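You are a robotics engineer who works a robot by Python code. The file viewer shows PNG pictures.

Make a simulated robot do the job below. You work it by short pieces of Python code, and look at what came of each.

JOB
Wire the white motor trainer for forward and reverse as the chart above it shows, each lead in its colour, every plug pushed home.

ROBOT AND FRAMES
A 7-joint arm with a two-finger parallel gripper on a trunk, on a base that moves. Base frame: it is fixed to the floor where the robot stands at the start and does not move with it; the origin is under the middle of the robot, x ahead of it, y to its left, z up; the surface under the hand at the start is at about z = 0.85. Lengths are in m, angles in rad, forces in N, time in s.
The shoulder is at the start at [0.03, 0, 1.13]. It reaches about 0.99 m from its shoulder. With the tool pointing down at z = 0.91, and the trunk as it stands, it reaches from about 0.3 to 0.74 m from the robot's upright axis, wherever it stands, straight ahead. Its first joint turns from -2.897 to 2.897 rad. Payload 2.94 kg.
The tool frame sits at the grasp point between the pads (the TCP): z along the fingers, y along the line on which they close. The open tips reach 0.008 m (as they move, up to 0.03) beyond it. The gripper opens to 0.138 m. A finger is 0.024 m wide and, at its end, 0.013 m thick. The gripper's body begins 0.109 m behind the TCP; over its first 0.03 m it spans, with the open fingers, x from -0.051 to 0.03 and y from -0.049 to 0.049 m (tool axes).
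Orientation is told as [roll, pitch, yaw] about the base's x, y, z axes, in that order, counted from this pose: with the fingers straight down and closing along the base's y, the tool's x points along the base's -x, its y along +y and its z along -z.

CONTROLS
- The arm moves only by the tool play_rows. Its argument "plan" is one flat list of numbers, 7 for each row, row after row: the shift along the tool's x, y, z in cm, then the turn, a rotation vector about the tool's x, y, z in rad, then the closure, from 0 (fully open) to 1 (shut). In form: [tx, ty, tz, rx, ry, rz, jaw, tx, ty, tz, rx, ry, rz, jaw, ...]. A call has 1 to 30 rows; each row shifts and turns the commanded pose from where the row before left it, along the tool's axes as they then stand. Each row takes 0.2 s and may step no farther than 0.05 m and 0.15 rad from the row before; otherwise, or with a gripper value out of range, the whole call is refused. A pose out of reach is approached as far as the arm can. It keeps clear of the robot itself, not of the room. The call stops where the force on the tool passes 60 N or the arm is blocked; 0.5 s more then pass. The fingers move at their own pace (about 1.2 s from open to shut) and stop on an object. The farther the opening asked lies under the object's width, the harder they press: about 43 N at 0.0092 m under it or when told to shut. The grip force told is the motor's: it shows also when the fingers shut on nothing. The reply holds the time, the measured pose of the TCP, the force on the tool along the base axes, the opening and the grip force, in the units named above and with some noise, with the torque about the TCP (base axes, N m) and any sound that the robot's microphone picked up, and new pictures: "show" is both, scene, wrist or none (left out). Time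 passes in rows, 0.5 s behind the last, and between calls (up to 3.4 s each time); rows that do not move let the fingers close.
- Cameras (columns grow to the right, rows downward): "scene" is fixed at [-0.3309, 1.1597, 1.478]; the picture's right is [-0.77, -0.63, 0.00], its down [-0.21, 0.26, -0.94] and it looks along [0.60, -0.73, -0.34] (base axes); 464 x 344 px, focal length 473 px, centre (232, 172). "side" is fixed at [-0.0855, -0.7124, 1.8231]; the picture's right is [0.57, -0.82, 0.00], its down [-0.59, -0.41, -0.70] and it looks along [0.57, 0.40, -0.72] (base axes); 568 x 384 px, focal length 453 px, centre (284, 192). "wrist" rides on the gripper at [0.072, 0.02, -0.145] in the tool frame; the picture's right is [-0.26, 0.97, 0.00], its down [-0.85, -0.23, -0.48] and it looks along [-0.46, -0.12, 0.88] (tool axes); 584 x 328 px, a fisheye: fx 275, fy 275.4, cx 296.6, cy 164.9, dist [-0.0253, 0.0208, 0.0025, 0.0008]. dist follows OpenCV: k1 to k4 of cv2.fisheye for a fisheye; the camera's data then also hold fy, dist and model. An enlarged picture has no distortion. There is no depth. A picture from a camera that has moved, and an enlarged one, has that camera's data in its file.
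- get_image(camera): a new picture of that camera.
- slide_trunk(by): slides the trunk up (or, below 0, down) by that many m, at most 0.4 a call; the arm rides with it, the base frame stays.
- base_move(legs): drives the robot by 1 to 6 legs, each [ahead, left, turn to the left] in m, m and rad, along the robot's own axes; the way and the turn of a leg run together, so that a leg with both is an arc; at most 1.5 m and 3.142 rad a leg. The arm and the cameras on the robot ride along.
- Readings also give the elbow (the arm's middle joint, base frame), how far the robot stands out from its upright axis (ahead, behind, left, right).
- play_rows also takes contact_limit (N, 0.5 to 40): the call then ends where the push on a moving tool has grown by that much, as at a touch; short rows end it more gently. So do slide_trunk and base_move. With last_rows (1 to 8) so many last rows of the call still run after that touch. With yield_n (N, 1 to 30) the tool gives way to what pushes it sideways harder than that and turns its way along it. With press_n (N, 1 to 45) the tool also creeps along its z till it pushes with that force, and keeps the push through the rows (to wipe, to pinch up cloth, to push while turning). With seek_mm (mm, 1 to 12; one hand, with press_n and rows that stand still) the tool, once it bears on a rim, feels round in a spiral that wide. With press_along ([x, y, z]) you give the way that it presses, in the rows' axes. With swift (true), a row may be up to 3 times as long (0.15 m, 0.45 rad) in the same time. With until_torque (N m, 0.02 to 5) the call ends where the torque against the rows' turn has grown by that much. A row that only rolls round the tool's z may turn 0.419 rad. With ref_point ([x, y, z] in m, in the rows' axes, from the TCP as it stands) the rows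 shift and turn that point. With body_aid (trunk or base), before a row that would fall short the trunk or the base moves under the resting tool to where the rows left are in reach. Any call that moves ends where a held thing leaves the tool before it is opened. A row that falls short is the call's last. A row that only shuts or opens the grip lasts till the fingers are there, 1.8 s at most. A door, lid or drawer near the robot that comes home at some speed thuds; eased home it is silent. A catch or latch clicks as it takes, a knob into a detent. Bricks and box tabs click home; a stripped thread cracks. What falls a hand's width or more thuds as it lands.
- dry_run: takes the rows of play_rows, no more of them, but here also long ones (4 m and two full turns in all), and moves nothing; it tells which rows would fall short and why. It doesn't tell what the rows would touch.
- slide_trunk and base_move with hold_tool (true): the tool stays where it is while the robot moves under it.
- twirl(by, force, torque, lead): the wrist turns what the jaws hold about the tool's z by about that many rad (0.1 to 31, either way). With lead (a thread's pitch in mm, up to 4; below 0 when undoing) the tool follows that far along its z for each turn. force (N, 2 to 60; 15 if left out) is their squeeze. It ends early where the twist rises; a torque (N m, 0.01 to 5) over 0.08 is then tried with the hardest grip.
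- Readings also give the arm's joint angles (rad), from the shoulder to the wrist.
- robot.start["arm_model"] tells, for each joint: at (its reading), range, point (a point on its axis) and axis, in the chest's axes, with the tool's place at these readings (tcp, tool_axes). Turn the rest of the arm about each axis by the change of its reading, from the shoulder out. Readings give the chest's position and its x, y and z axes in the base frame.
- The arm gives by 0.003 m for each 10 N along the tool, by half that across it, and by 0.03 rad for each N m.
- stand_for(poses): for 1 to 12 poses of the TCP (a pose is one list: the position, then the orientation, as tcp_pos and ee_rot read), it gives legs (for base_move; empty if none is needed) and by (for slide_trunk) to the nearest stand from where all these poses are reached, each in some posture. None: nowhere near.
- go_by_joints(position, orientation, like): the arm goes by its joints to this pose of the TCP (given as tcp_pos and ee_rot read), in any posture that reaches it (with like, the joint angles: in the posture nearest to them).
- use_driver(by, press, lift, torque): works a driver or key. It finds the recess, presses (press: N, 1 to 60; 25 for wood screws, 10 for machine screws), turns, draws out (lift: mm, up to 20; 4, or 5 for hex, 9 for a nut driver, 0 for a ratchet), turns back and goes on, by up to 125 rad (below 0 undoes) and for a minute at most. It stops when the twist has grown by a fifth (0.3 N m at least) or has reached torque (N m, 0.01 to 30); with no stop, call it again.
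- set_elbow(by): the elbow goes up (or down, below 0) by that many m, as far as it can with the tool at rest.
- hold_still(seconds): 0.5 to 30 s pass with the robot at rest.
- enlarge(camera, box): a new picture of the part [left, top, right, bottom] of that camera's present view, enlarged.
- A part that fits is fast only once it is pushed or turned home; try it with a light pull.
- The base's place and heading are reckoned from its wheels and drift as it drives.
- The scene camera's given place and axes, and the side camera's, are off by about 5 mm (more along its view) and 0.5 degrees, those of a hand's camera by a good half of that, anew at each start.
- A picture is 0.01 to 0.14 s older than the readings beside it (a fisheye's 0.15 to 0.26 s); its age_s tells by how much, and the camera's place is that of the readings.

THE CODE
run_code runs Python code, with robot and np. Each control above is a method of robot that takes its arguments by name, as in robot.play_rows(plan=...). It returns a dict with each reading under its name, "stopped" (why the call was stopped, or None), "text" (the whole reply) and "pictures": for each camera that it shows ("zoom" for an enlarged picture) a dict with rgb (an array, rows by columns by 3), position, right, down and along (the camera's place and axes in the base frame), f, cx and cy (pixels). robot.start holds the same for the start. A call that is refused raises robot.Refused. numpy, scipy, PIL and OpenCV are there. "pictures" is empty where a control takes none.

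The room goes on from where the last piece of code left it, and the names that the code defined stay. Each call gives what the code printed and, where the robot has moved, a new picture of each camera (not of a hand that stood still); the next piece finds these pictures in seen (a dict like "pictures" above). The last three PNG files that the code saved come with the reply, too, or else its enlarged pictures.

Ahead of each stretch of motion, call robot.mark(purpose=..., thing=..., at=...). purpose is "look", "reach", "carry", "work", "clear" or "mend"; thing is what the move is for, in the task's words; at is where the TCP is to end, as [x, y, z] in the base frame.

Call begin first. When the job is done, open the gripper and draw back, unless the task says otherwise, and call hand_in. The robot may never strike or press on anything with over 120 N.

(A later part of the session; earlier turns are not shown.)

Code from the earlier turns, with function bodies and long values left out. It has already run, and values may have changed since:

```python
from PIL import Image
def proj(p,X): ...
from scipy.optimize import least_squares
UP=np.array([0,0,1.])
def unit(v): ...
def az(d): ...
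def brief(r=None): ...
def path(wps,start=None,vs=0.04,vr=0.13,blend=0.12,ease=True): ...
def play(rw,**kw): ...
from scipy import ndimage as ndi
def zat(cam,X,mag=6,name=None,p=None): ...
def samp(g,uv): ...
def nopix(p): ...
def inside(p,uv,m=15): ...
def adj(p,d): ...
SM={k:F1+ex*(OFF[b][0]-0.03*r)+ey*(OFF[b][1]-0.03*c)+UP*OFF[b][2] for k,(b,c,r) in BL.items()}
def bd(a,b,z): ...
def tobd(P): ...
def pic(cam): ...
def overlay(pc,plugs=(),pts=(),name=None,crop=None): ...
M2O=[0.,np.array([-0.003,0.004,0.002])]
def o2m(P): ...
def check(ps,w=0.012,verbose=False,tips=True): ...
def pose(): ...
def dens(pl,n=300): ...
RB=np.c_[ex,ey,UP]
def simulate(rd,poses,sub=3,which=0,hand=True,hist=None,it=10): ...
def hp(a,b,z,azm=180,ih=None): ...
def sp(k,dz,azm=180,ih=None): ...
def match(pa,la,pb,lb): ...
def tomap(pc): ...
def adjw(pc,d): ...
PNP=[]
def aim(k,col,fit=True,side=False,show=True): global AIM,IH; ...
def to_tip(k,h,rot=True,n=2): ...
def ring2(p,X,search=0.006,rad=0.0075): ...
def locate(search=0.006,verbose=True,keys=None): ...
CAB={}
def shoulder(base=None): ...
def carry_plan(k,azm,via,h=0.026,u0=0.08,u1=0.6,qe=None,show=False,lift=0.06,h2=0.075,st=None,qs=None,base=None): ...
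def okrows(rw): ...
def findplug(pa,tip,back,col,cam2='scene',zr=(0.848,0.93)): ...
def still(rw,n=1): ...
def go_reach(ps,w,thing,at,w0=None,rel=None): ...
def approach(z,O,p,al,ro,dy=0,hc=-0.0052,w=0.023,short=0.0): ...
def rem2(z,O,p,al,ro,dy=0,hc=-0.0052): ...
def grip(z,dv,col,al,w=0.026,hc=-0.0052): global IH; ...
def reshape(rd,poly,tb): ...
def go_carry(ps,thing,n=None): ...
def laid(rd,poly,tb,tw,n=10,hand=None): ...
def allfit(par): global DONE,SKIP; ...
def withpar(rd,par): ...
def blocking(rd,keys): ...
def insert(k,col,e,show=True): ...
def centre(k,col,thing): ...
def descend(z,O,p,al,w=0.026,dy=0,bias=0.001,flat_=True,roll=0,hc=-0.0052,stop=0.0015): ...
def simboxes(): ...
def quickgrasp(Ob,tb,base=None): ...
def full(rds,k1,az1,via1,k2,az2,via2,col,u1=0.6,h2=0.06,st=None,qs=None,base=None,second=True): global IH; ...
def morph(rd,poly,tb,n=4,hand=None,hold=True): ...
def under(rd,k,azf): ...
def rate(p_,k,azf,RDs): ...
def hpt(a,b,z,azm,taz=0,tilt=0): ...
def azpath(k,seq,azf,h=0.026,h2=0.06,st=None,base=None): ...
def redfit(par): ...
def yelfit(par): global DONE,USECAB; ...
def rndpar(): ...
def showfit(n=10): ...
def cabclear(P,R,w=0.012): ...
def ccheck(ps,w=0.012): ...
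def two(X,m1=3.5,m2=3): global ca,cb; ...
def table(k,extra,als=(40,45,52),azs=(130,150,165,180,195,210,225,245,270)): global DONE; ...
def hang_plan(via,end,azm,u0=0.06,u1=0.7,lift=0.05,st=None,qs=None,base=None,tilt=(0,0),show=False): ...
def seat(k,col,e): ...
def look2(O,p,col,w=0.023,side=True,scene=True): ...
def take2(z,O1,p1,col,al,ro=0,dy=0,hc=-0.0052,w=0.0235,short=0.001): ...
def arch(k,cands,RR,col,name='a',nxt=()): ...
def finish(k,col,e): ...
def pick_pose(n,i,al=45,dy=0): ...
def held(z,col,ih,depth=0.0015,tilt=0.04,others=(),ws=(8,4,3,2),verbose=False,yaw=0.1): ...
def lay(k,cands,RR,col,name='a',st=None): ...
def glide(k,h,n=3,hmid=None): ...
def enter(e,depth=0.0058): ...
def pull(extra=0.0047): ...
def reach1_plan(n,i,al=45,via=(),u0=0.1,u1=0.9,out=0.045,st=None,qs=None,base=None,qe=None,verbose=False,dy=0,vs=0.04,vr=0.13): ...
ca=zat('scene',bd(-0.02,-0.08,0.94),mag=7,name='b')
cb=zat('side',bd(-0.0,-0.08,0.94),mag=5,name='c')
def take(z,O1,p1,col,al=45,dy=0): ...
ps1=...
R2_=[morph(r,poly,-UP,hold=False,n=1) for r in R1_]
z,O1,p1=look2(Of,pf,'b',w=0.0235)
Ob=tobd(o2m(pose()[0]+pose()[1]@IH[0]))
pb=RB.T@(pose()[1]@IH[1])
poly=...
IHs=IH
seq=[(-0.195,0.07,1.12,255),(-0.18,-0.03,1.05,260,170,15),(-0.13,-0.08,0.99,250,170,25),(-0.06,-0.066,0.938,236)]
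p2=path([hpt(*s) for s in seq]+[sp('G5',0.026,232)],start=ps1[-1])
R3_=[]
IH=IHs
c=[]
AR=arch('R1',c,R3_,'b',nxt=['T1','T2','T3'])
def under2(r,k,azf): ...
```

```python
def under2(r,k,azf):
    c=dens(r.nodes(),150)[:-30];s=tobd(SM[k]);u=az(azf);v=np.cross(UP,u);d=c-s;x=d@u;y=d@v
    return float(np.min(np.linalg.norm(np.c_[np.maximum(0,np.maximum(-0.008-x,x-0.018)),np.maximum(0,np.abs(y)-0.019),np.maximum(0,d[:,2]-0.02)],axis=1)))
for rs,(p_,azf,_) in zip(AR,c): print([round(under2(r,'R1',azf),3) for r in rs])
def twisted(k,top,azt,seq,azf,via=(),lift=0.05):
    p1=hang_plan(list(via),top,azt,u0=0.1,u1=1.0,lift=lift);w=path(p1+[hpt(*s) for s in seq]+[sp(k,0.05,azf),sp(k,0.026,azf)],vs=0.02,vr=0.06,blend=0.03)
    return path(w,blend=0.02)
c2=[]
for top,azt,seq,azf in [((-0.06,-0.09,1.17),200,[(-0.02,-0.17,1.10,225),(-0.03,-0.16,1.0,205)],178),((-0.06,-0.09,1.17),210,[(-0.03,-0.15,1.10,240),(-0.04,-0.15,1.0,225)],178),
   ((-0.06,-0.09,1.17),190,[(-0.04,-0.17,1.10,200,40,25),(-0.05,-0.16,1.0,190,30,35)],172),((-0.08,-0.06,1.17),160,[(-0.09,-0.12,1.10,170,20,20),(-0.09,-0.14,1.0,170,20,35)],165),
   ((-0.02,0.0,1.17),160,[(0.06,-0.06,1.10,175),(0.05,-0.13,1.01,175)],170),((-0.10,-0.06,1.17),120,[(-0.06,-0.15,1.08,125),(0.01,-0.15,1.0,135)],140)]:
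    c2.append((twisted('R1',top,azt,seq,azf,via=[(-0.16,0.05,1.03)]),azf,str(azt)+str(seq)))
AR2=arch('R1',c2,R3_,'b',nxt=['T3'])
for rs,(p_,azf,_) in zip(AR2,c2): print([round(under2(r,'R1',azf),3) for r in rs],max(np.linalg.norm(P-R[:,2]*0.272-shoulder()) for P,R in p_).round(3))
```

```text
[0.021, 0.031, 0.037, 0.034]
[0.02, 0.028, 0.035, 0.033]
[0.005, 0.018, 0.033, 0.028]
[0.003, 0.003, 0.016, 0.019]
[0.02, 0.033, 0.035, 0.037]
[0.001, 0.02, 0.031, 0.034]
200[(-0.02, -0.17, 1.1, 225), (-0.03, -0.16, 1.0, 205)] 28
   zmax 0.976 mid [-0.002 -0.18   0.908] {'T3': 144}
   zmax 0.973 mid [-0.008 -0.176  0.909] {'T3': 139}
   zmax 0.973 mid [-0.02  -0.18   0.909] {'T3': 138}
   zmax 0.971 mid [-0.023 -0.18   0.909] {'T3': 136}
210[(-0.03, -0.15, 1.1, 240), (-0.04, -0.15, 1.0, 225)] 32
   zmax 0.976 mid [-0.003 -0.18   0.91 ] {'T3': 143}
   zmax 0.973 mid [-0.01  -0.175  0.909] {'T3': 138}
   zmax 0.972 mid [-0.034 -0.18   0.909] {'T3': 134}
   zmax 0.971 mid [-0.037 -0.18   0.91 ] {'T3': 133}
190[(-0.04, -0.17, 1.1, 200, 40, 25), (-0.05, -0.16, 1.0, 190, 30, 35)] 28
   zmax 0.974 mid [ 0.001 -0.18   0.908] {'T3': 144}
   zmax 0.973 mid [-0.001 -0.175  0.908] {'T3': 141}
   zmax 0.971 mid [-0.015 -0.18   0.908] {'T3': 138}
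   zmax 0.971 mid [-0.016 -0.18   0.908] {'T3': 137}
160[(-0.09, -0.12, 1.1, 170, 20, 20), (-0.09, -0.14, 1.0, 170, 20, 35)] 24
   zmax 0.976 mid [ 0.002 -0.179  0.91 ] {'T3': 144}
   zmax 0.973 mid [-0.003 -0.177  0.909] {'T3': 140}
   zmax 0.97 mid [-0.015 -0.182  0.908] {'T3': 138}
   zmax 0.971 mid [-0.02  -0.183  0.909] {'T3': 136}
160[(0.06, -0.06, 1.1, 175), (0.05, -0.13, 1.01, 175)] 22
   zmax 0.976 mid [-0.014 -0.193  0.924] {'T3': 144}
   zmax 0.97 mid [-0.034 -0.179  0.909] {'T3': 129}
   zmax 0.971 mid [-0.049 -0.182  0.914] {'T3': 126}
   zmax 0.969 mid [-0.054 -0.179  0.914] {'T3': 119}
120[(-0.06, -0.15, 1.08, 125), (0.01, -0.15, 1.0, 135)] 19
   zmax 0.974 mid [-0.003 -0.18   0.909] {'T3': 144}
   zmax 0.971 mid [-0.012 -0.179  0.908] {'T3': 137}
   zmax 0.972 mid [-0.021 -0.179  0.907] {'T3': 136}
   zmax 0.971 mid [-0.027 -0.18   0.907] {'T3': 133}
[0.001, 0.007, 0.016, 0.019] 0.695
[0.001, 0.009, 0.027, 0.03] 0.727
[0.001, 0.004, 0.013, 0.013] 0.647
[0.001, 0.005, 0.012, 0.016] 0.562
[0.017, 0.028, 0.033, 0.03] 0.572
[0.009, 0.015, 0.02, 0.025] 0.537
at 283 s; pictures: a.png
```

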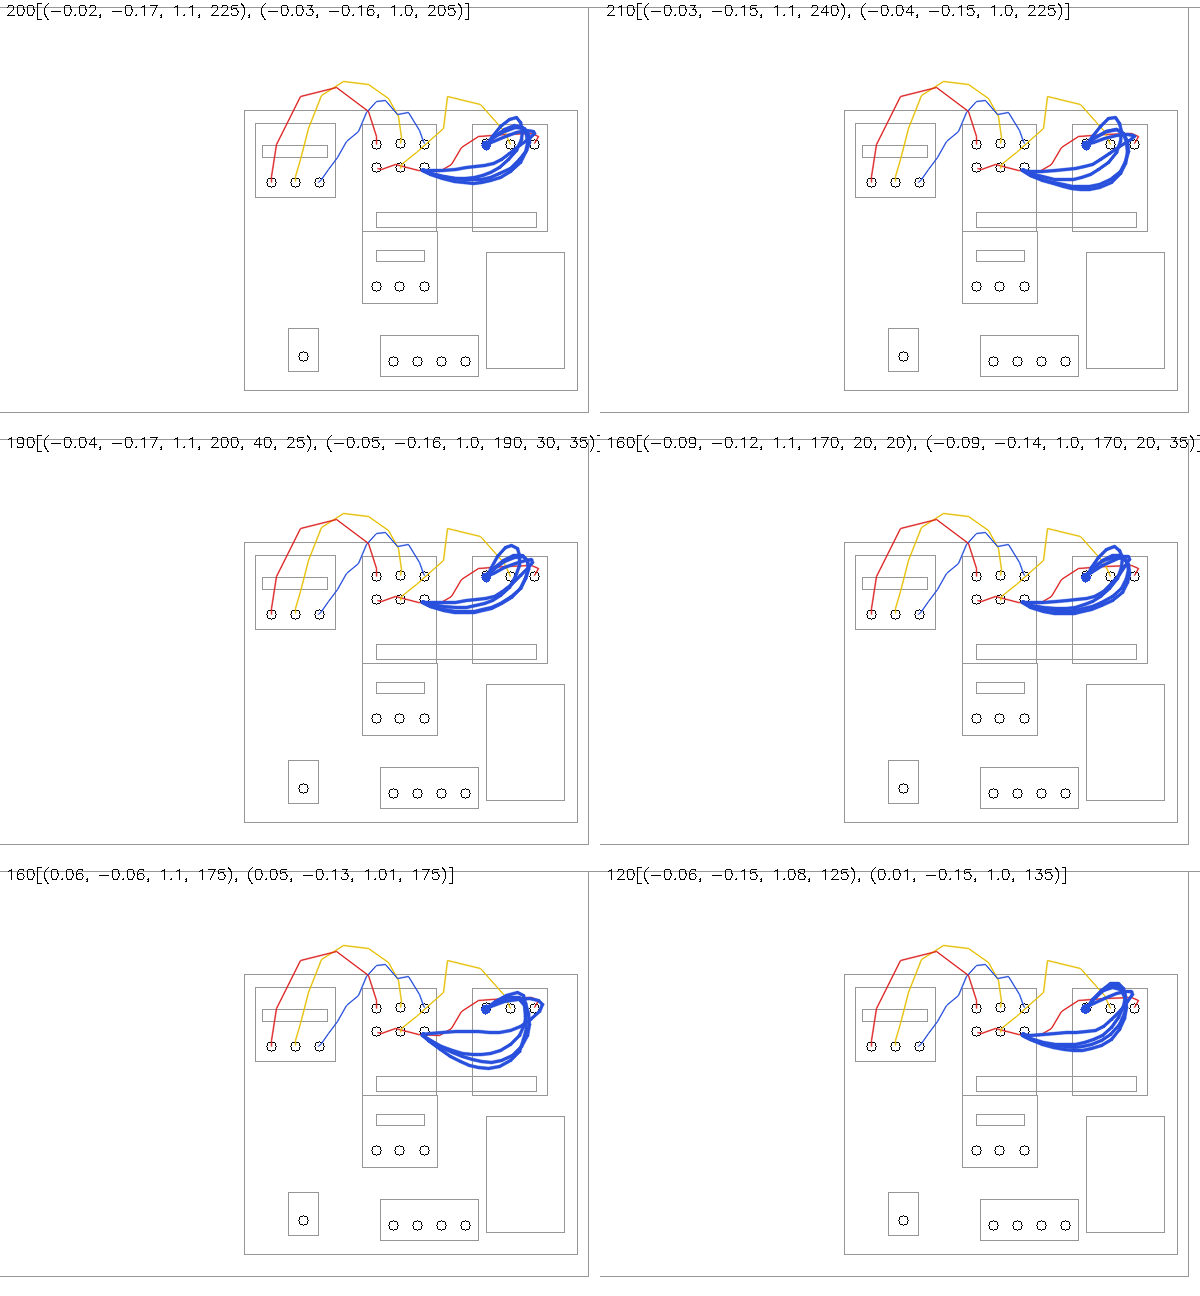

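```python
st0=pose()
ps=carry_plan('R1',150,[(-0.16,0.05,1.03),(-0.08,-0.05,1.165),(-0.005,-0.13,1.08)],lift=0.05,u0=0.08,u1=0.55,h2=0.05,show=True)
check(ps[1:],verbose=True);Ft=SM['G5']+UP*0.036
print([np.linalg.norm(o2m(P+R@(IH[0]-IH[1]*0.036))-Ft).round(3).item() for P,R in ps])
zs=[(P+R@IH[0])[2] for P,R in ps];n=int(np.argmax(zs))+3;print(np.round(zs,3),n)
go_carry(ps[:n],'blue lead, second plug to REVERSE 1')
ca=zat('scene',bd(-0.02,-0.09,1.04),mag=4,name='a');cb=zat('side',bd(-0.02,-0.09,1.04),mag=3.5,name='b')
```

```text
3.21 [-0.04  0.78 -0.67  1.74  1.84  0.26 -1.49]
    3.62 [ 0.34  0.67 -0.14  1.74  0.29 -0.04 -0.17]
    3.64 [ 0.54  0.67  0.12  1.74  1.22 -0.14 -1.2 ]
    4.61 [ 0.26  0.68 -0.25  1.74 -0.69 -0.06  0.85]
    5.4 [-0.13  0.84 -0.8   1.74 -1.3  -0.35  1.73]
    7.09 [ 0.39  0.66 -0.07  1.74 -2.33  0.06  2.42]
rows 22 ik 0.0 q_end [-0.25  0.96 -1.02  1.74  1.87  0.51 -1.3 ] max dq 0.15 min clear 21 (0.0104, 'plugR3', (-0.012, -0.019, 0.03)) end (0.0104, 'plugR3', (-0.012, -0.019, 0.03))
[-0.32  0.99 -1.16  1.68  1.13  1.56  0.24] (0.0468, 'pe', (-0.012, -0.019, 0.03))
[-0.34  0.93 -1.2   1.72  1.13  1.53  0.15] (0.0657, 'pe', (-0.012, -0.019, 0.03))
[-0.37  0.87 -1.23  1.77  1.13  1.47  0.04] (0.0734, 'ovl', (-0.012, -0.019, 0.03))
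[-0.41  0.81 -1.27  1.82  1.14  1.41 -0.07] (0.0817, 'ovl', (-0.012, -0.019, 0.03))
[-0.45  0.75 -1.31  1.87  1.15  1.34 -0.18] (0.0943, 'ovl', (-0.012, -0.019, 0.03))
[-0.51  0.69 -1.36  1.92  1.16  1.27 -0.28] (0.1103, 'btn', (-0.012, -0.019, 0.03))
[-0.57  0.63 -1.42  1.96  1.17  1.2  -0.37] (0.125, 'btn', (-0.012, -0.019, 0.03))
[-0.64  0.59 -1.48  1.99  1.19  1.12 -0.46] (0.138, 'wires', (-0.012, -0.019, 0.03))
[-0.71  0.56 -1.53  2.01  1.2   1.03 -0.54] (0.1512, 'wires', (0.012, -0.019, 0.03))
[-0.78  0.55 -1.59  2.02  1.22  0.95 -0.61] (0.1638, 'wires', (0.012, -0.019, 0.03))
[-0.84  0.56 -1.64  2.01  1.23  0.87 -0.67] (0.1803, 'wires', (0.012, -0.019, 0.03))
[-0.89  0.59 -1.68  1.99  1.22  0.81 -0.71] (0.1962, 'motor', (0.012, -0.019, 0.03))
[-0.9   0.64 -1.71  1.95  1.2   0.77 -0.71] (0.2085, 'motor', (0.012, -0.019, 0.03))
[-0.85  0.68 -1.68  1.88  1.18  0.75 -0.71] (0.215, 'motor', (0.012, -0.019, 0.03))
[-0.74  0.71 -1.59  1.82  1.21  0.72 -0.73] (0.2046, 'plugG5', (0.012, 0.019, 0.03))
[-0.6   0.73 -1.47  1.77  1.27  0.69 -0.77] (0.1799, 'plugG5', (0.012, 0.019, 0.03))
[-0.48  0.77 -1.36  1.71  1.33  0.67 -0.82] (0.1577, 'plugG5', (0.012, 0.019, 0.03))
[-0.4   0.82 -1.27  1.69  1.41  0.64 -0.88] (0.1295, 'plugR3', (0.012, -0.019, 0.03))
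[-0.35  0.85 -1.19  1.7   1.51  0.59 -0.98] (0.0924, 'plugR3', (0.012, -0.019, 0.03))
[-0.3   0.88 -1.11  1.73  1.64  0.54 -1.1 ] (0.0547, 'plugR3', (0.012, -0.019, 0.03))
[-0.27  0.93 -1.05  1.74  1.79  0.51 -1.23] (0.022, 'plugR3', (0.012, -0.019, 0.03))
[-0.25  0.96 -1.02  1.74  1.87  0.51 -1.3 ] (0.0104, 'plugR3', (-0.012, -0.019, 0.03))
[0.21, 0.201, 0.194, 0.187, 0.183, 0.182, 0.183, 0.187, 0.191, 0.196, 0.204, 0.215, 0.228, 0.243, 0.251, 0.239, 0.217, 0.197, 0.175, 0.146, 0.117, 0.095, 0.088]
[0.886 0.917 0.938 0.954 0.971 0.989 1.007 1.026 1.044 1.061 1.08  1.099 1.119 1.141 1.153 1.144 1.121 1.097 1.067 1.03  0.991 0.953 0.933] 17
t 286.8 tcp [ 0.6799 -0.5073  1.157 ] rot [-0.028 -0.783 -0.405] F [0.5, -0.6, -0.7] w 0.0119 gf 42.4 
 q [-0.613, 0.733, -1.478, 1.768, 1.255, 0.702, -0.768] stop None
at 287 s; pictures: scene, wrist, side, a.png, b.png
```

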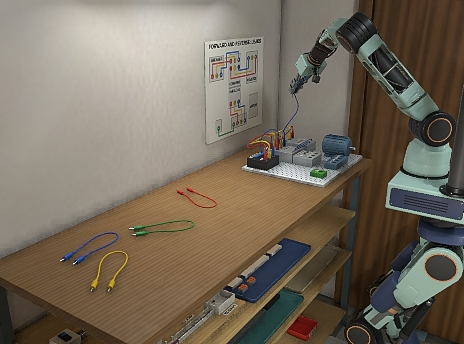

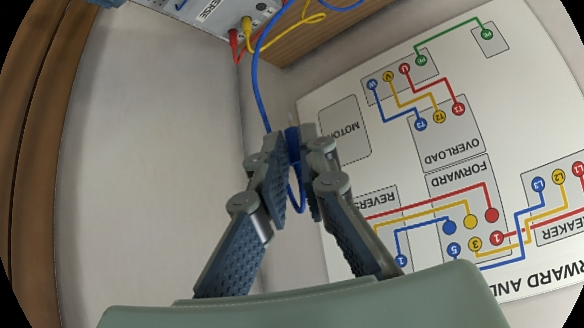

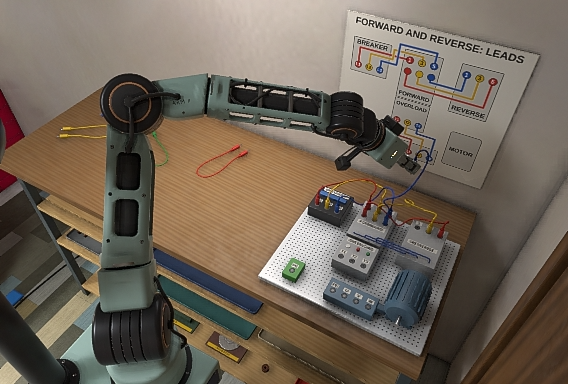

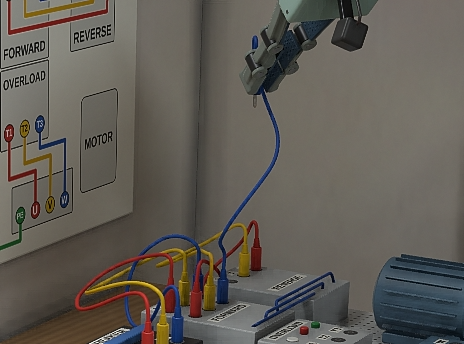

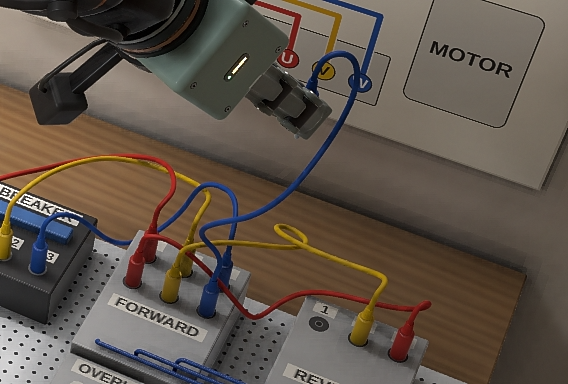

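```python
p2=path([hp(0.003,-0.13,1.07,150),hp(0.004,-0.137,0.99,150),sp('R1',0.045,150)]);check(p2)
go_carry(p2,'blue lead, second plug to REVERSE 1')
two(bd(-0.02,-0.13,0.94),8,6)
```

```text
rows 6 ik 0.0 q_end [-0.27  0.93 -1.05  1.74  1.79  0.52 -1.23] max dq 0.15 min clear 5 (0.0216, 'plugR3', (0.012, -0.019, 0.03)) end (0.0216, 'plugR3', (0.012, -0.019, 0.03))
t 288.5 tcp [ 0.7254 -0.551   0.9814] rot [-0.014 -0.786 -0.414] F [0.4, 0.3, -0.4] w 0.0119 gf 42.9 
 q [-0.276, 0.963, -1.077, 1.738, 1.827, 0.546, -1.239] stop None
at 290 s; pictures: scene, wrist, side, a.png, b.png
```

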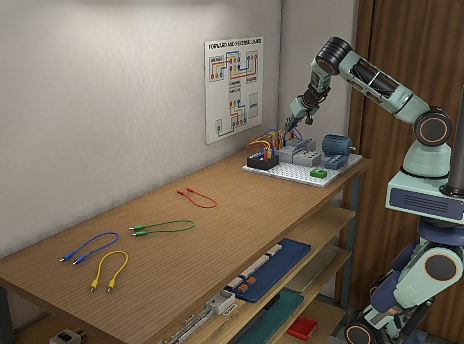

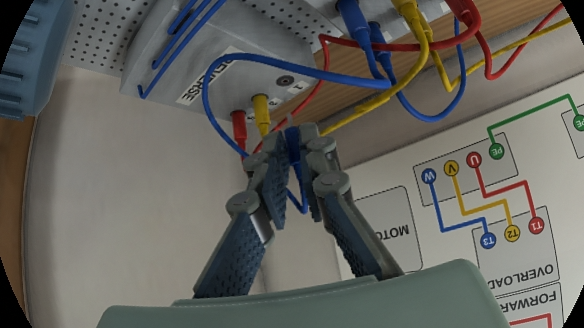

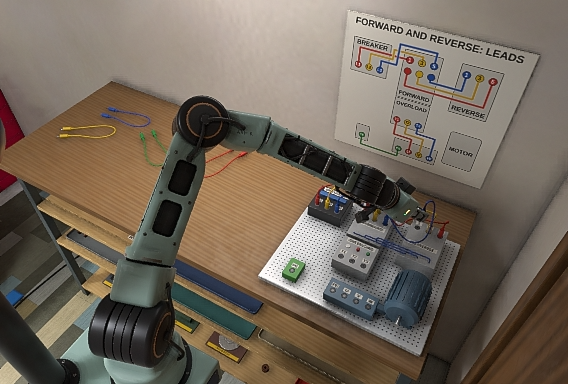

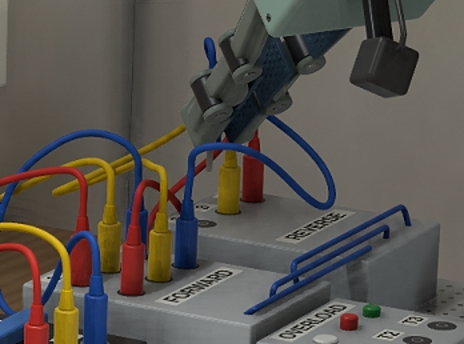

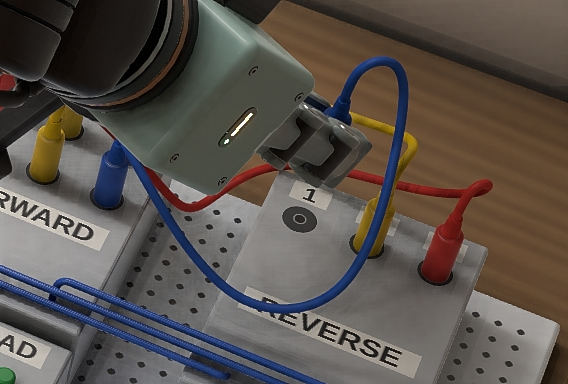

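```python
go_carry(path([sp('R1',0.022,150)],vs=0.02),'blue lead, second plug to REVERSE 1')
IH0=IH;e=aim('R1','b')
```

```text
t 290.4 tcp [ 0.7259 -0.5477  0.9646] rot [-0.016 -0.786 -0.415] F [0.0, -0.7, 0.2] w 0.0119 gf 43.2 
 q [-0.269, 0.991, -1.058, 1.745, 1.897, 0.541, -1.292] stop None
sockets 1 R1 adj [-0.0007 -0.0013  0.0001 -0.      0.     -0.0006] rms px 0.0
plug [ 0.7463 -0.5608  0.9308] [-0.0127  0.017  -0.9998] n [136, 14] med 0.1 {}
IH (array([ 0.0059, -0.0002,  0.0409]), array([0.7199, 0.0208, 0.6938])) tip-socket mm [-1.1 -0.7 11.2] axis [-0.011  0.018 -1.   ]
at 290 s; pictures: scene, wrist, side, a.png, b.png
```

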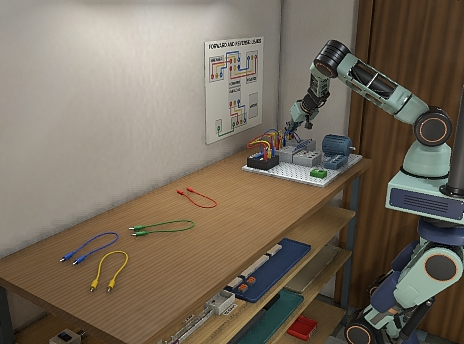

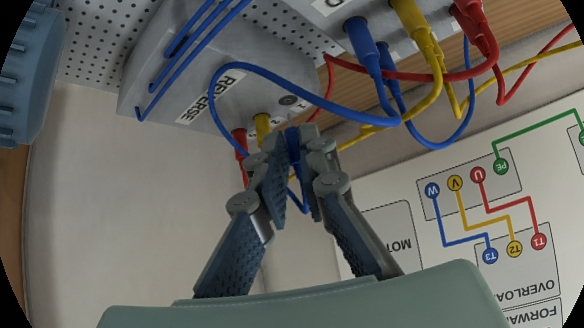

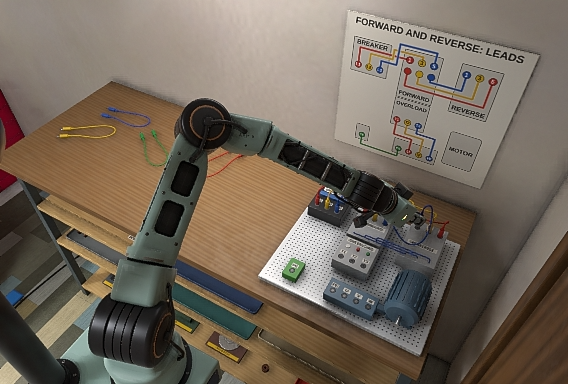

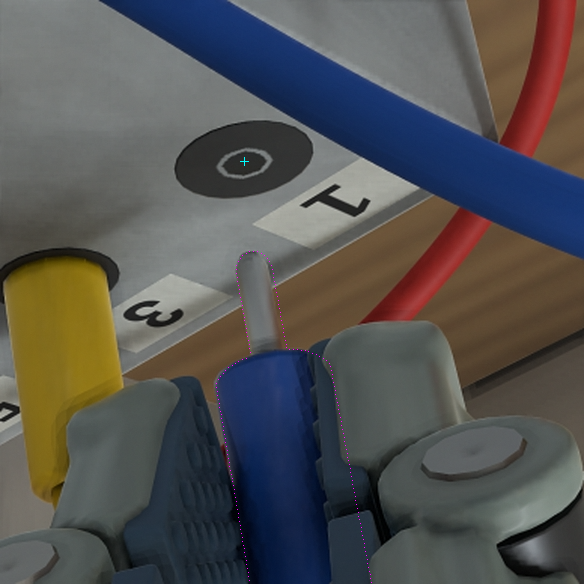

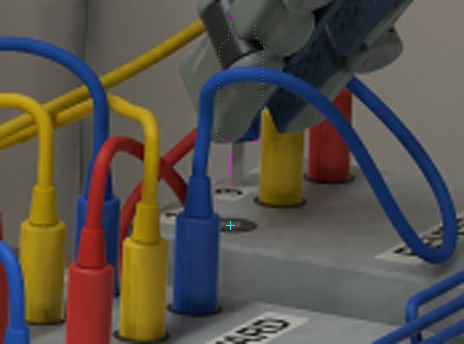

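```python
d=locate();zz=adjw(tomap(zat('wrist',SM['R1'],mag=6)),d);zz['_g']=ndi.gaussian_filter(zz['rgb'].astype(float),(0.6,0.6,0));print(ring2(zz,SM['R1'],0.0012))
IH=(np.array([0.0062,-0.0003,0.040]),unit(np.array([0.71,0.003,0.704])))
e=aim('R1','b',side=True)
overlay(zat('side',SM['R1']+UP*0.03,mag=12),[AIM[1:3]],[SM['R1']],name='c')
```

```text
sockets 1 R1 adj [-0.0007 -0.0013  0.0001 -0.      0.     -0.0006] rms px 0.0
(array([311.8628, 311.4765]), (np.float64(7.5748594570213434), np.float64(119.70338243171904)))
sockets 1 R1 adj [-0.0007 -0.0013  0.0001 -0.      0.     -0.0006] rms px 0.0
plug [ 0.7455 -0.5603  0.9314] [ 0.0128 -0.0008 -0.9999] n [129, 14, 11] med 0.05 {}
IH (array([ 0.0062, -0.0001,  0.0398]), array([0.6984, 0.0152, 0.7156])) tip-socket mm [-1.5 -0.3 11.8] axis [ 0.013 -0.002 -1.   ]
at 290 s; pictures: a.png, b.png, c.png
```

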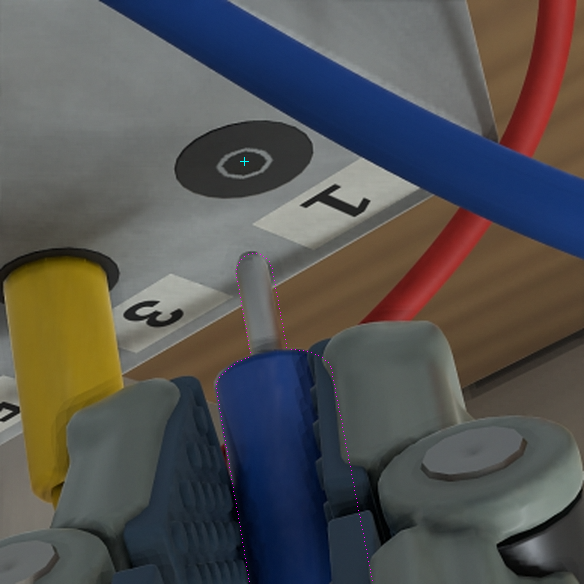

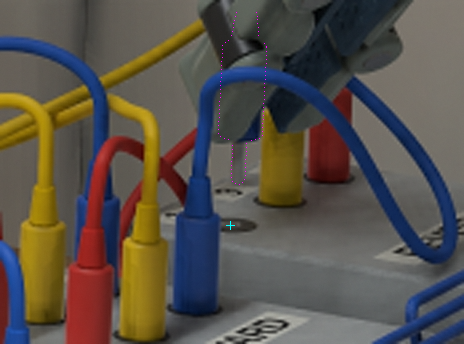

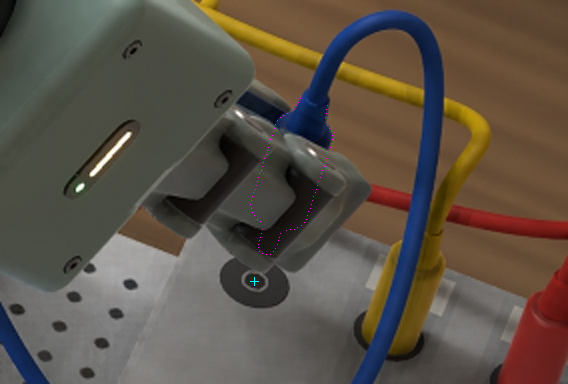

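```python
IH=(np.array([0.006,-0.0003,0.0403]),unit(np.array([0.707,0.005,0.707])));e=aim('R1','b',fit=False,show=False)
robot.mark(purpose='work',thing='blue lead, second plug into REVERSE 1',at=list(map(float,pose()[0]-UP*0.025)))
play(still(to_tip('R1',0.003,n=2)));brief()
```

```text
sockets 1 R1 adj [-0.0007 -0.0013  0.0001 -0.      0.     -0.0006] rms px 0.0
IH (array([ 0.006 , -0.0003,  0.0403]), array([0.7071, 0.005 , 0.7071])) tip-socket mm [-1.4 -0.8 11.6] axis [-0.003 -0.005 -1.   ]
t 291.1 tcp [ 0.7268 -0.5452  0.9563] rot [-0.016 -0.786 -0.415] F [0.9, -0.5, -0.1] w 0.0119 gf 43.0 
 q [-0.272, 1.005, -1.049, 1.745, 1.925, 0.538, -1.307] stop None
at 291 s; pictures: scene, wrist, side, 1527_zoom.png, 1528_zoom.png
```

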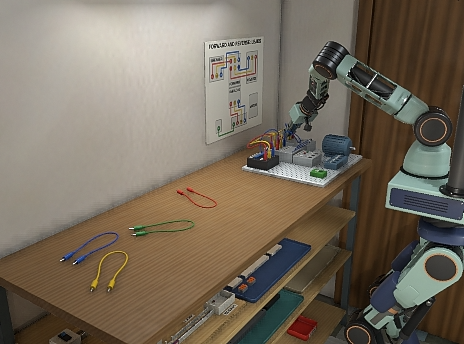

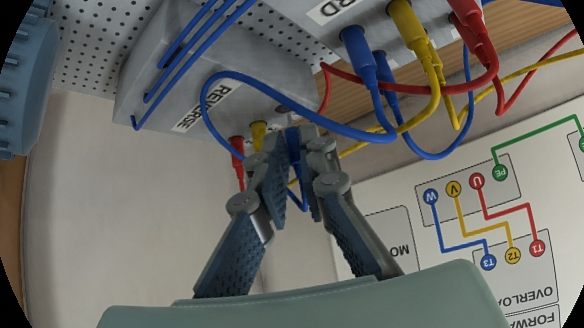

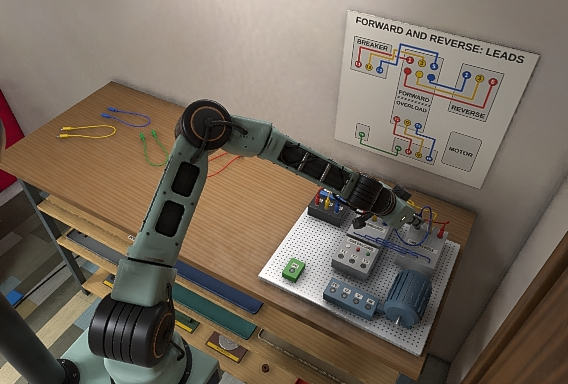

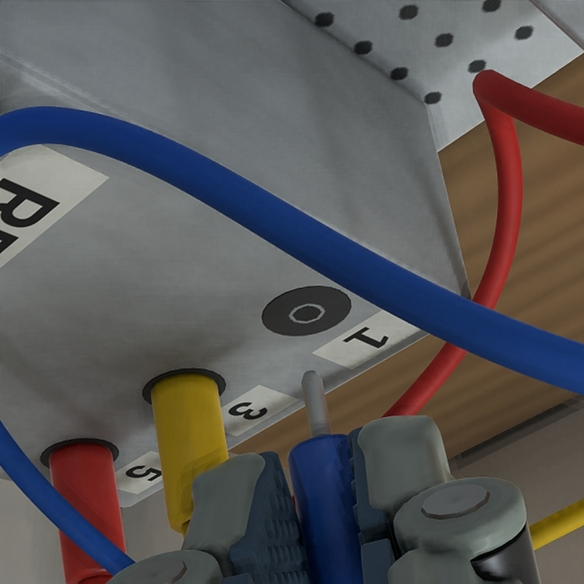

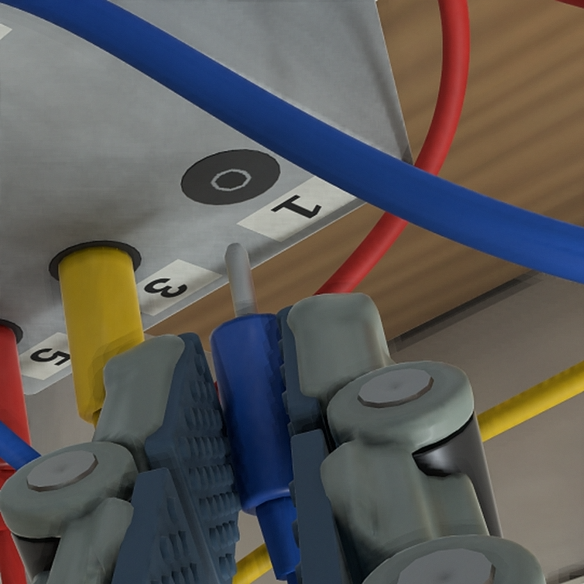

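```python
IH1=IH;e=aim('R1','b',fit=False,show=False);e=aim('R1','b',side=True)
d=PNP[-1][1];zz=adjw(tomap(zat('wrist',SM['R1'],mag=6)),d);print(ring2(zz,SM['R1'],0.0012))
overlay(zat('side',SM['R1']+UP*0.03,mag=12),[AIM[1:3]],[SM['R1']],name='c')
```

```text
no sockets
Traceback (most recent call last):
  File "code58", line 11, in aim
    d=locate();z=wz(d);P,R=z['tool'];O,p=P+R@IH[0],R@IH[1]
                 ~~^^^
  File "code42", line 25, in wz
    def wz(d,box=(245,70,355,180),name=None): return adjw(tomap(zoom('wrist',box,name)),d)
                                                     ~~~~^^^^^^^^^^^^^^^^^^^^^^^^^^^^^^^^^
  File "code42", line 8, in adjw
    q=adj(pc,d);R=Rot.from_rotvec(d[3:]).as_matrix();q['tool']=(q['position']+R@(pc['tool'][0]-pc['position']),R@pc['tool'][1]);return q
  File "code13", line 18, in adj
    R=Rot.from_rotvec(d[3:6]).as_matrix();q=dict(p);q['position']=p['position']+d[:3]
                      ~^^^^^
TypeError: 'NoneType' object is not subscriptable
at 291 s; pictures: 1532_zoom.png, 1533_zoom.png
```

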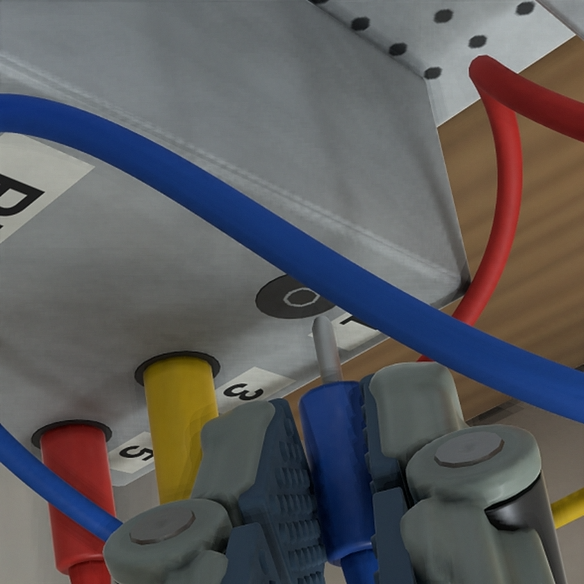

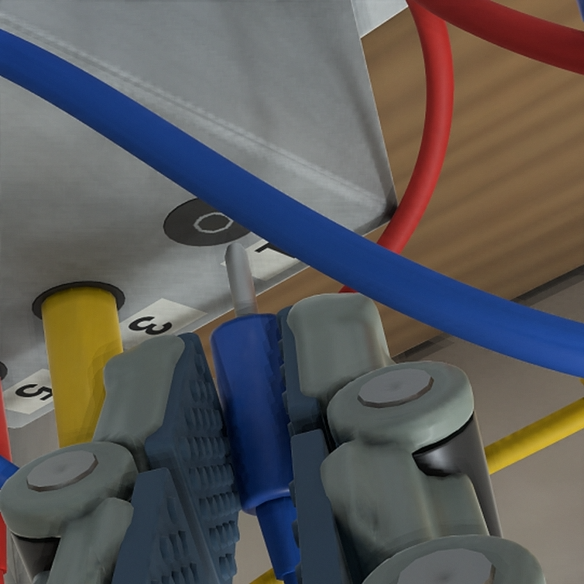

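```python
def locate2(d0=None,verbose=True,keys=None,show=None):
    pw=tomap(pic('wrist'));ks=[k for k in (keys or SM) if inside(pw,proj(pw,SM[k])[0],14) and np.linalg.norm(SM[k]-pw['position'])<0.36 and pw['position'][2]>SM[k][2]+0.03]
    ks.sort(key=lambda k:np.linalg.norm(SM[k]-pw['tool'][0]));zs=[];zk={}
    for k in ks:
        z=next((z for z in zs if inside(z,proj(z,SM[k])[0],70)),None)
        if z is None: z=tomap(zat('wrist',SM[k],mag=5,p=pw));z['_g']=ndi.gaussian_filter(z['rgb'].astype(float),(0.7,0.7,0));zs.append(z)
        zk[k]=z
    th=np.linspace(0,2*np.pi,48,endpoint=False);C=np.c_[np.cos(th),np.sin(th),0*th]*0.00745
    d=np.array(d0 if d0 is not None else np.zeros(6),float)
    for w in (14,10,6,3,2):
        obs=[]
        for k in ks:
            z=zk[k];q=adj(z,d);U=proj(q,SM[k]+C);T=np.roll(U,-1,0)-np.roll(U,1,0);N=np.c_[T[:,1],-T[:,0]];N/=np.linalg.norm(N,axis=1)[:,None];N*=np.sign((N*(U-U.mean(0))).sum(1))[:,None]
            t=np.arange(-w-3,w+3.01,0.25);G=U[:,None]+N[:,None]*t[None,:,None];I=np.stack([samp(z['_g'][...,c],G) for c in range(3)],-1);L=I.mean(-1);S=(I.max(-1)-I.min(-1))/(L+10)
            sg=-1 if k[0]=='L' else 1;m=8
            for i in range(len(U)):
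                g=sg*(L[i,2*m:]-L[i,:-2*m]);ok=(S[i,2*m:]<(0.6 if k in('PE','PM','U','V','W') else 0.22))&(S[i,:-2*m]<0.3);gg=np.where(ok,g/(L[i,2*m:]+L[i,:-2*m]+20),0);j=gg.argmax()
                if gg[j]>0.11 and 0<j<len(gg)-1:
                    pr=sg*np.diff(L[i,j:j+2*m+1]);pr=np.maximum(pr,0)**2;tc=(pr*(t[j:j+2*m]+0.125)).sum()/pr.sum();obs.append((k,i,U[i]+N[i]*tc,N[i]))
        byk={k:[o for o in obs if o[0]==k] for k in ks};byk={k:v for k,v in byk.items() if len(v)>=8}
        A_=[(k,zk[k],SM[k]+C[[o[1] for o in v]],np.array([o[2] for o in v]),np.array([o[3] for o in v])) for k,v in byk.items()]
        f=lambda d:np.r_[np.concatenate([((proj(adj(z,d),X)-E)*N).sum(1)/1.0 for k,z,X,E,N in A_]),d[:3]/0.004,d[3:5]/0.003,d[5]/0.006]
        s=least_squares(f,d,loss='cauchy',f_scale=max(0.5,w/5),x_scale=0.001);d=s.x
    if verbose: print('arcs',{k:len(v) for k,v in byk.items()},'adj',d,'med px',np.median(np.abs(s.fun[:-6])).round(2))
    if show:
        im=zs[0]['rgb'].copy()
        for k,z,X,E,N in A_:
            if z is zs[0]:
                for u,v in proj(adj(z,d),X): 
                    if 0<=u<583 and 0<=v<583: im[int(v),int(u)]=(255,0,255)
        Image.fromarray(im).save(show+'.png')
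    PNP.append((nopix(pw),d,pose(),len(byk),(M2O[0],M2O[1].copy())));return d
locate1=locate
def locate(search=0.006,verbose=True,keys=None):
    d=locate1(search,False,keys) if False else None
    try: d=locate1(search,verbose,keys)
    except Exception: d=None
    if d is not None and PNP[-1][3]>=4: return d
    return locate2(d if d is not None else np.array([0,-0.002,0,0,0,0.]),verbose)
d=locate2(np.array([0,-0.002,0,0,0,0.]),show='c')
IH=IH1;e=aim('R1','b',fit=False)
```

```text
arcs {'R1': 28, 'R3': 33, 'G5': 32, 'F5': 17, 'R5': 33, 'F3': 9, 'F1': 15} adj [ 0.0012 -0.0019  0.0019  0.0004  0.0012  0.    ] med px 0.14
no sockets
arcs {'R1': 28, 'R3': 33, 'G5': 32, 'F5': 17, 'R5': 33, 'F3': 9, 'F1': 15} adj [ 0.0012 -0.0019  0.0019  0.0004  0.0012  0.    ] med px 0.15
IH (array([ 0.006 , -0.0003,  0.0403]), array([0.7071, 0.005 , 0.7071])) tip-socket mm [2.  1.3 4.4] axis [-0.006 -0.006 -1.   ]
at 291 s; pictures: c.png, a.png, b.png
```

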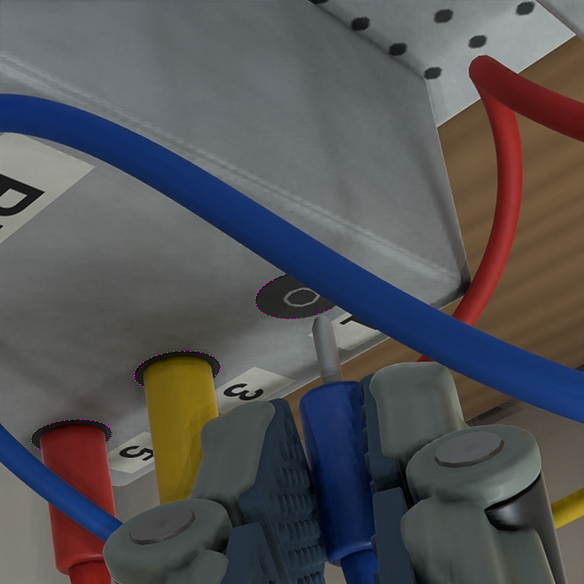

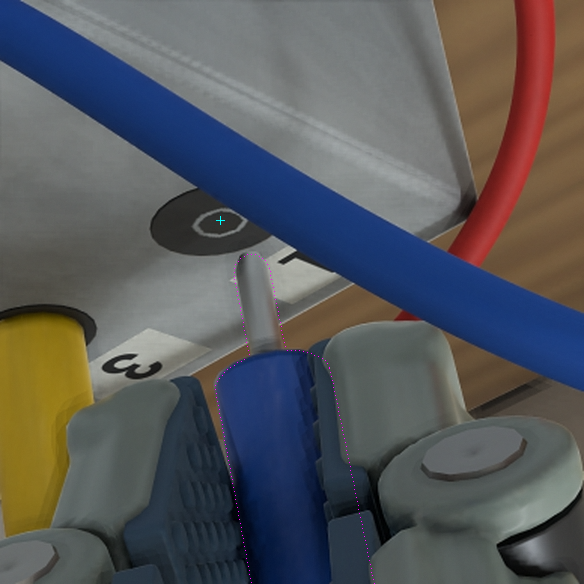

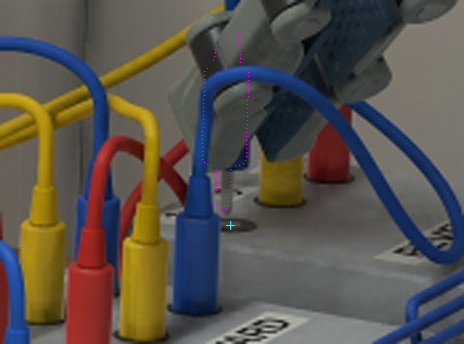

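```python
e=aim('R1','b',side=True)
s=zat('scene',SM['R1']+UP*0.012,mag=26,name='a');overlay(s,[AIM[1:3]],[SM['R1']],name='b')
overlay(zat('side',SM['R1']+UP*0.03,mag=14),[AIM[1:3]],[SM['R1']],name='c')
```

```text
no sockets
arcs {'R1': 28, 'R3': 33, 'G5': 32, 'F5': 17, 'R5': 33, 'F3': 9, 'F1': 15} adj [ 0.0012 -0.0019  0.0019  0.0004  0.0012  0.    ] med px 0.14
plug [ 0.7479 -0.5573  0.9246] [-0.0047  0.0076 -1.    ] n [134, 13, 7] med 0.11 {}
IH (array([0.0066, 0.    , 0.0388]), array([0.7106, 0.0177, 0.7033])) tip-socket mm [0.9 2.5 5. ] axis [-0.004  0.008 -1.   ]
at 291 s; pictures: a.png, b.png, c.png
```

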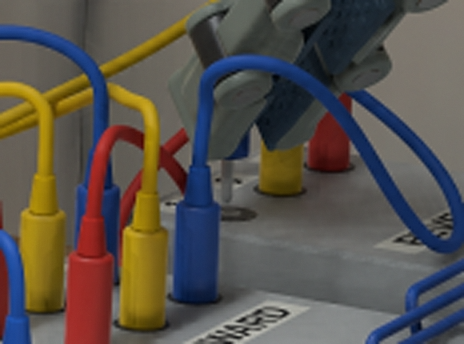

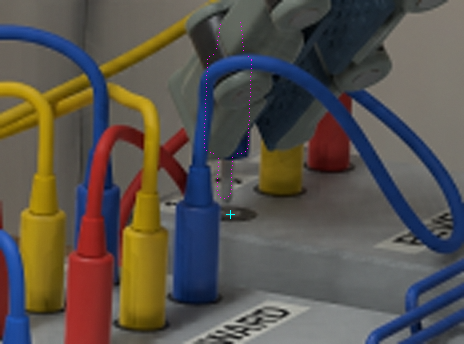

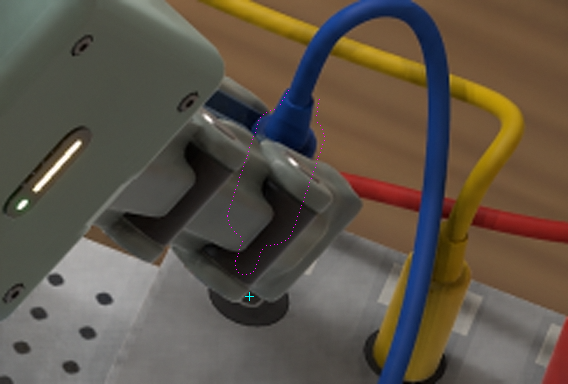

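```python
IH=(np.array([0.0063,-0.00025,0.0396]),unit(np.array([0.709,0.006,0.705])));e=aim('R1','b',fit=False,show=False)
ok=seat('R1','b',e)
```

```text
no sockets
arcs {'R1': 28, 'R3': 33, 'G5': 32, 'F5': 17, 'R5': 33, 'F3': 9, 'F1': 15} adj [ 0.0012 -0.0019  0.0019  0.0004  0.0012  0.    ] med px 0.15
IH (array([ 0.0063, -0.0003,  0.0396]), array([0.7091, 0.006 , 0.7051])) tip-socket mm [1.4 1.7 4.7] axis [-0.008 -0.003 -1.   ]
t 291.7 tcp [ 0.7262 -0.5476  0.9533] rot [-0.014 -0.787 -0.413] F [-0.3, -0.1, 0.2] w 0.0119 gf 42.9 
 q [-0.264, 1.012, -1.045, 1.744, 1.937, 0.543, -1.319] stop None
no sockets
arcs {'R1': 21, 'R3': 33, 'G5': 33, 'F5': 17, 'R5': 33, 'G3': 33, 'F1': 16} adj [ 0.0008 -0.001   0.0022  0.0001  0.0002 -0.0026] med px 0.15
IH (array([ 0.0063, -0.0003,  0.0396]), array([0.7091, 0.006 , 0.7051])) tip-socket mm [0.9 0.3 0.9] axis [-0.006 -0.001 -1.   ]
t 293.1 tcp [ 0.7262 -0.547   0.9474] rot [-0.014 -0.795 -0.414] F [2.5, -0.8, 3.6] w 0.0119 gf 43.1 
 q [-0.264, 1.028, -1.045, 1.751, 1.99, 0.548, -1.358] stop None
no sockets
arcs {'R1': 25, 'R3': 26, 'G5': 33, 'F5': 17, 'R5': 33, 'G3': 27, 'F1': 17} adj [ 0.0003 -0.002  -0.0001  0.0019  0.0008 -0.0016] med px 0.17
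IH (array([ 0.0063, -0.0003,  0.0396]), array([0.7091, 0.006 , 0.7051])) tip-socket mm [ 1.1 -1.1 -5.4] axis [ 0.001 -0.005 -1.   ]
t 294.9 tcp [ 0.7255 -0.5479  0.9383] rot [-0.016 -0.803 -0.415] F [1.0, -0.5, 12.6] w 0.0119 gf 42.8 
 q [-0.264, 1.054, -1.04, 1.752, 2.046, 0.55, -1.395] stop None
['heard: snap']
pull 0.01 [2.71, -2.32, -4.03] []
no sockets
arcs {'R3': 17, 'G5': 33, 'F5': 17, 'R5': 18, 'G3': 34, 'F1': 16} adj [ 0.0009 -0.0005 -0.0002  0.      0.0002 -0.0011] med px 0.15
IH (array([ 0.0063, -0.0003,  0.0396]), array([0.7091, 0.006 , 0.7051])) tip-socket mm [  0.9  -0.9 -14.7] axis [-0.007 -0.001 -1.   ]
HOME
at 296 s; pictures: scene, wrist, side, a.png, b.png
```

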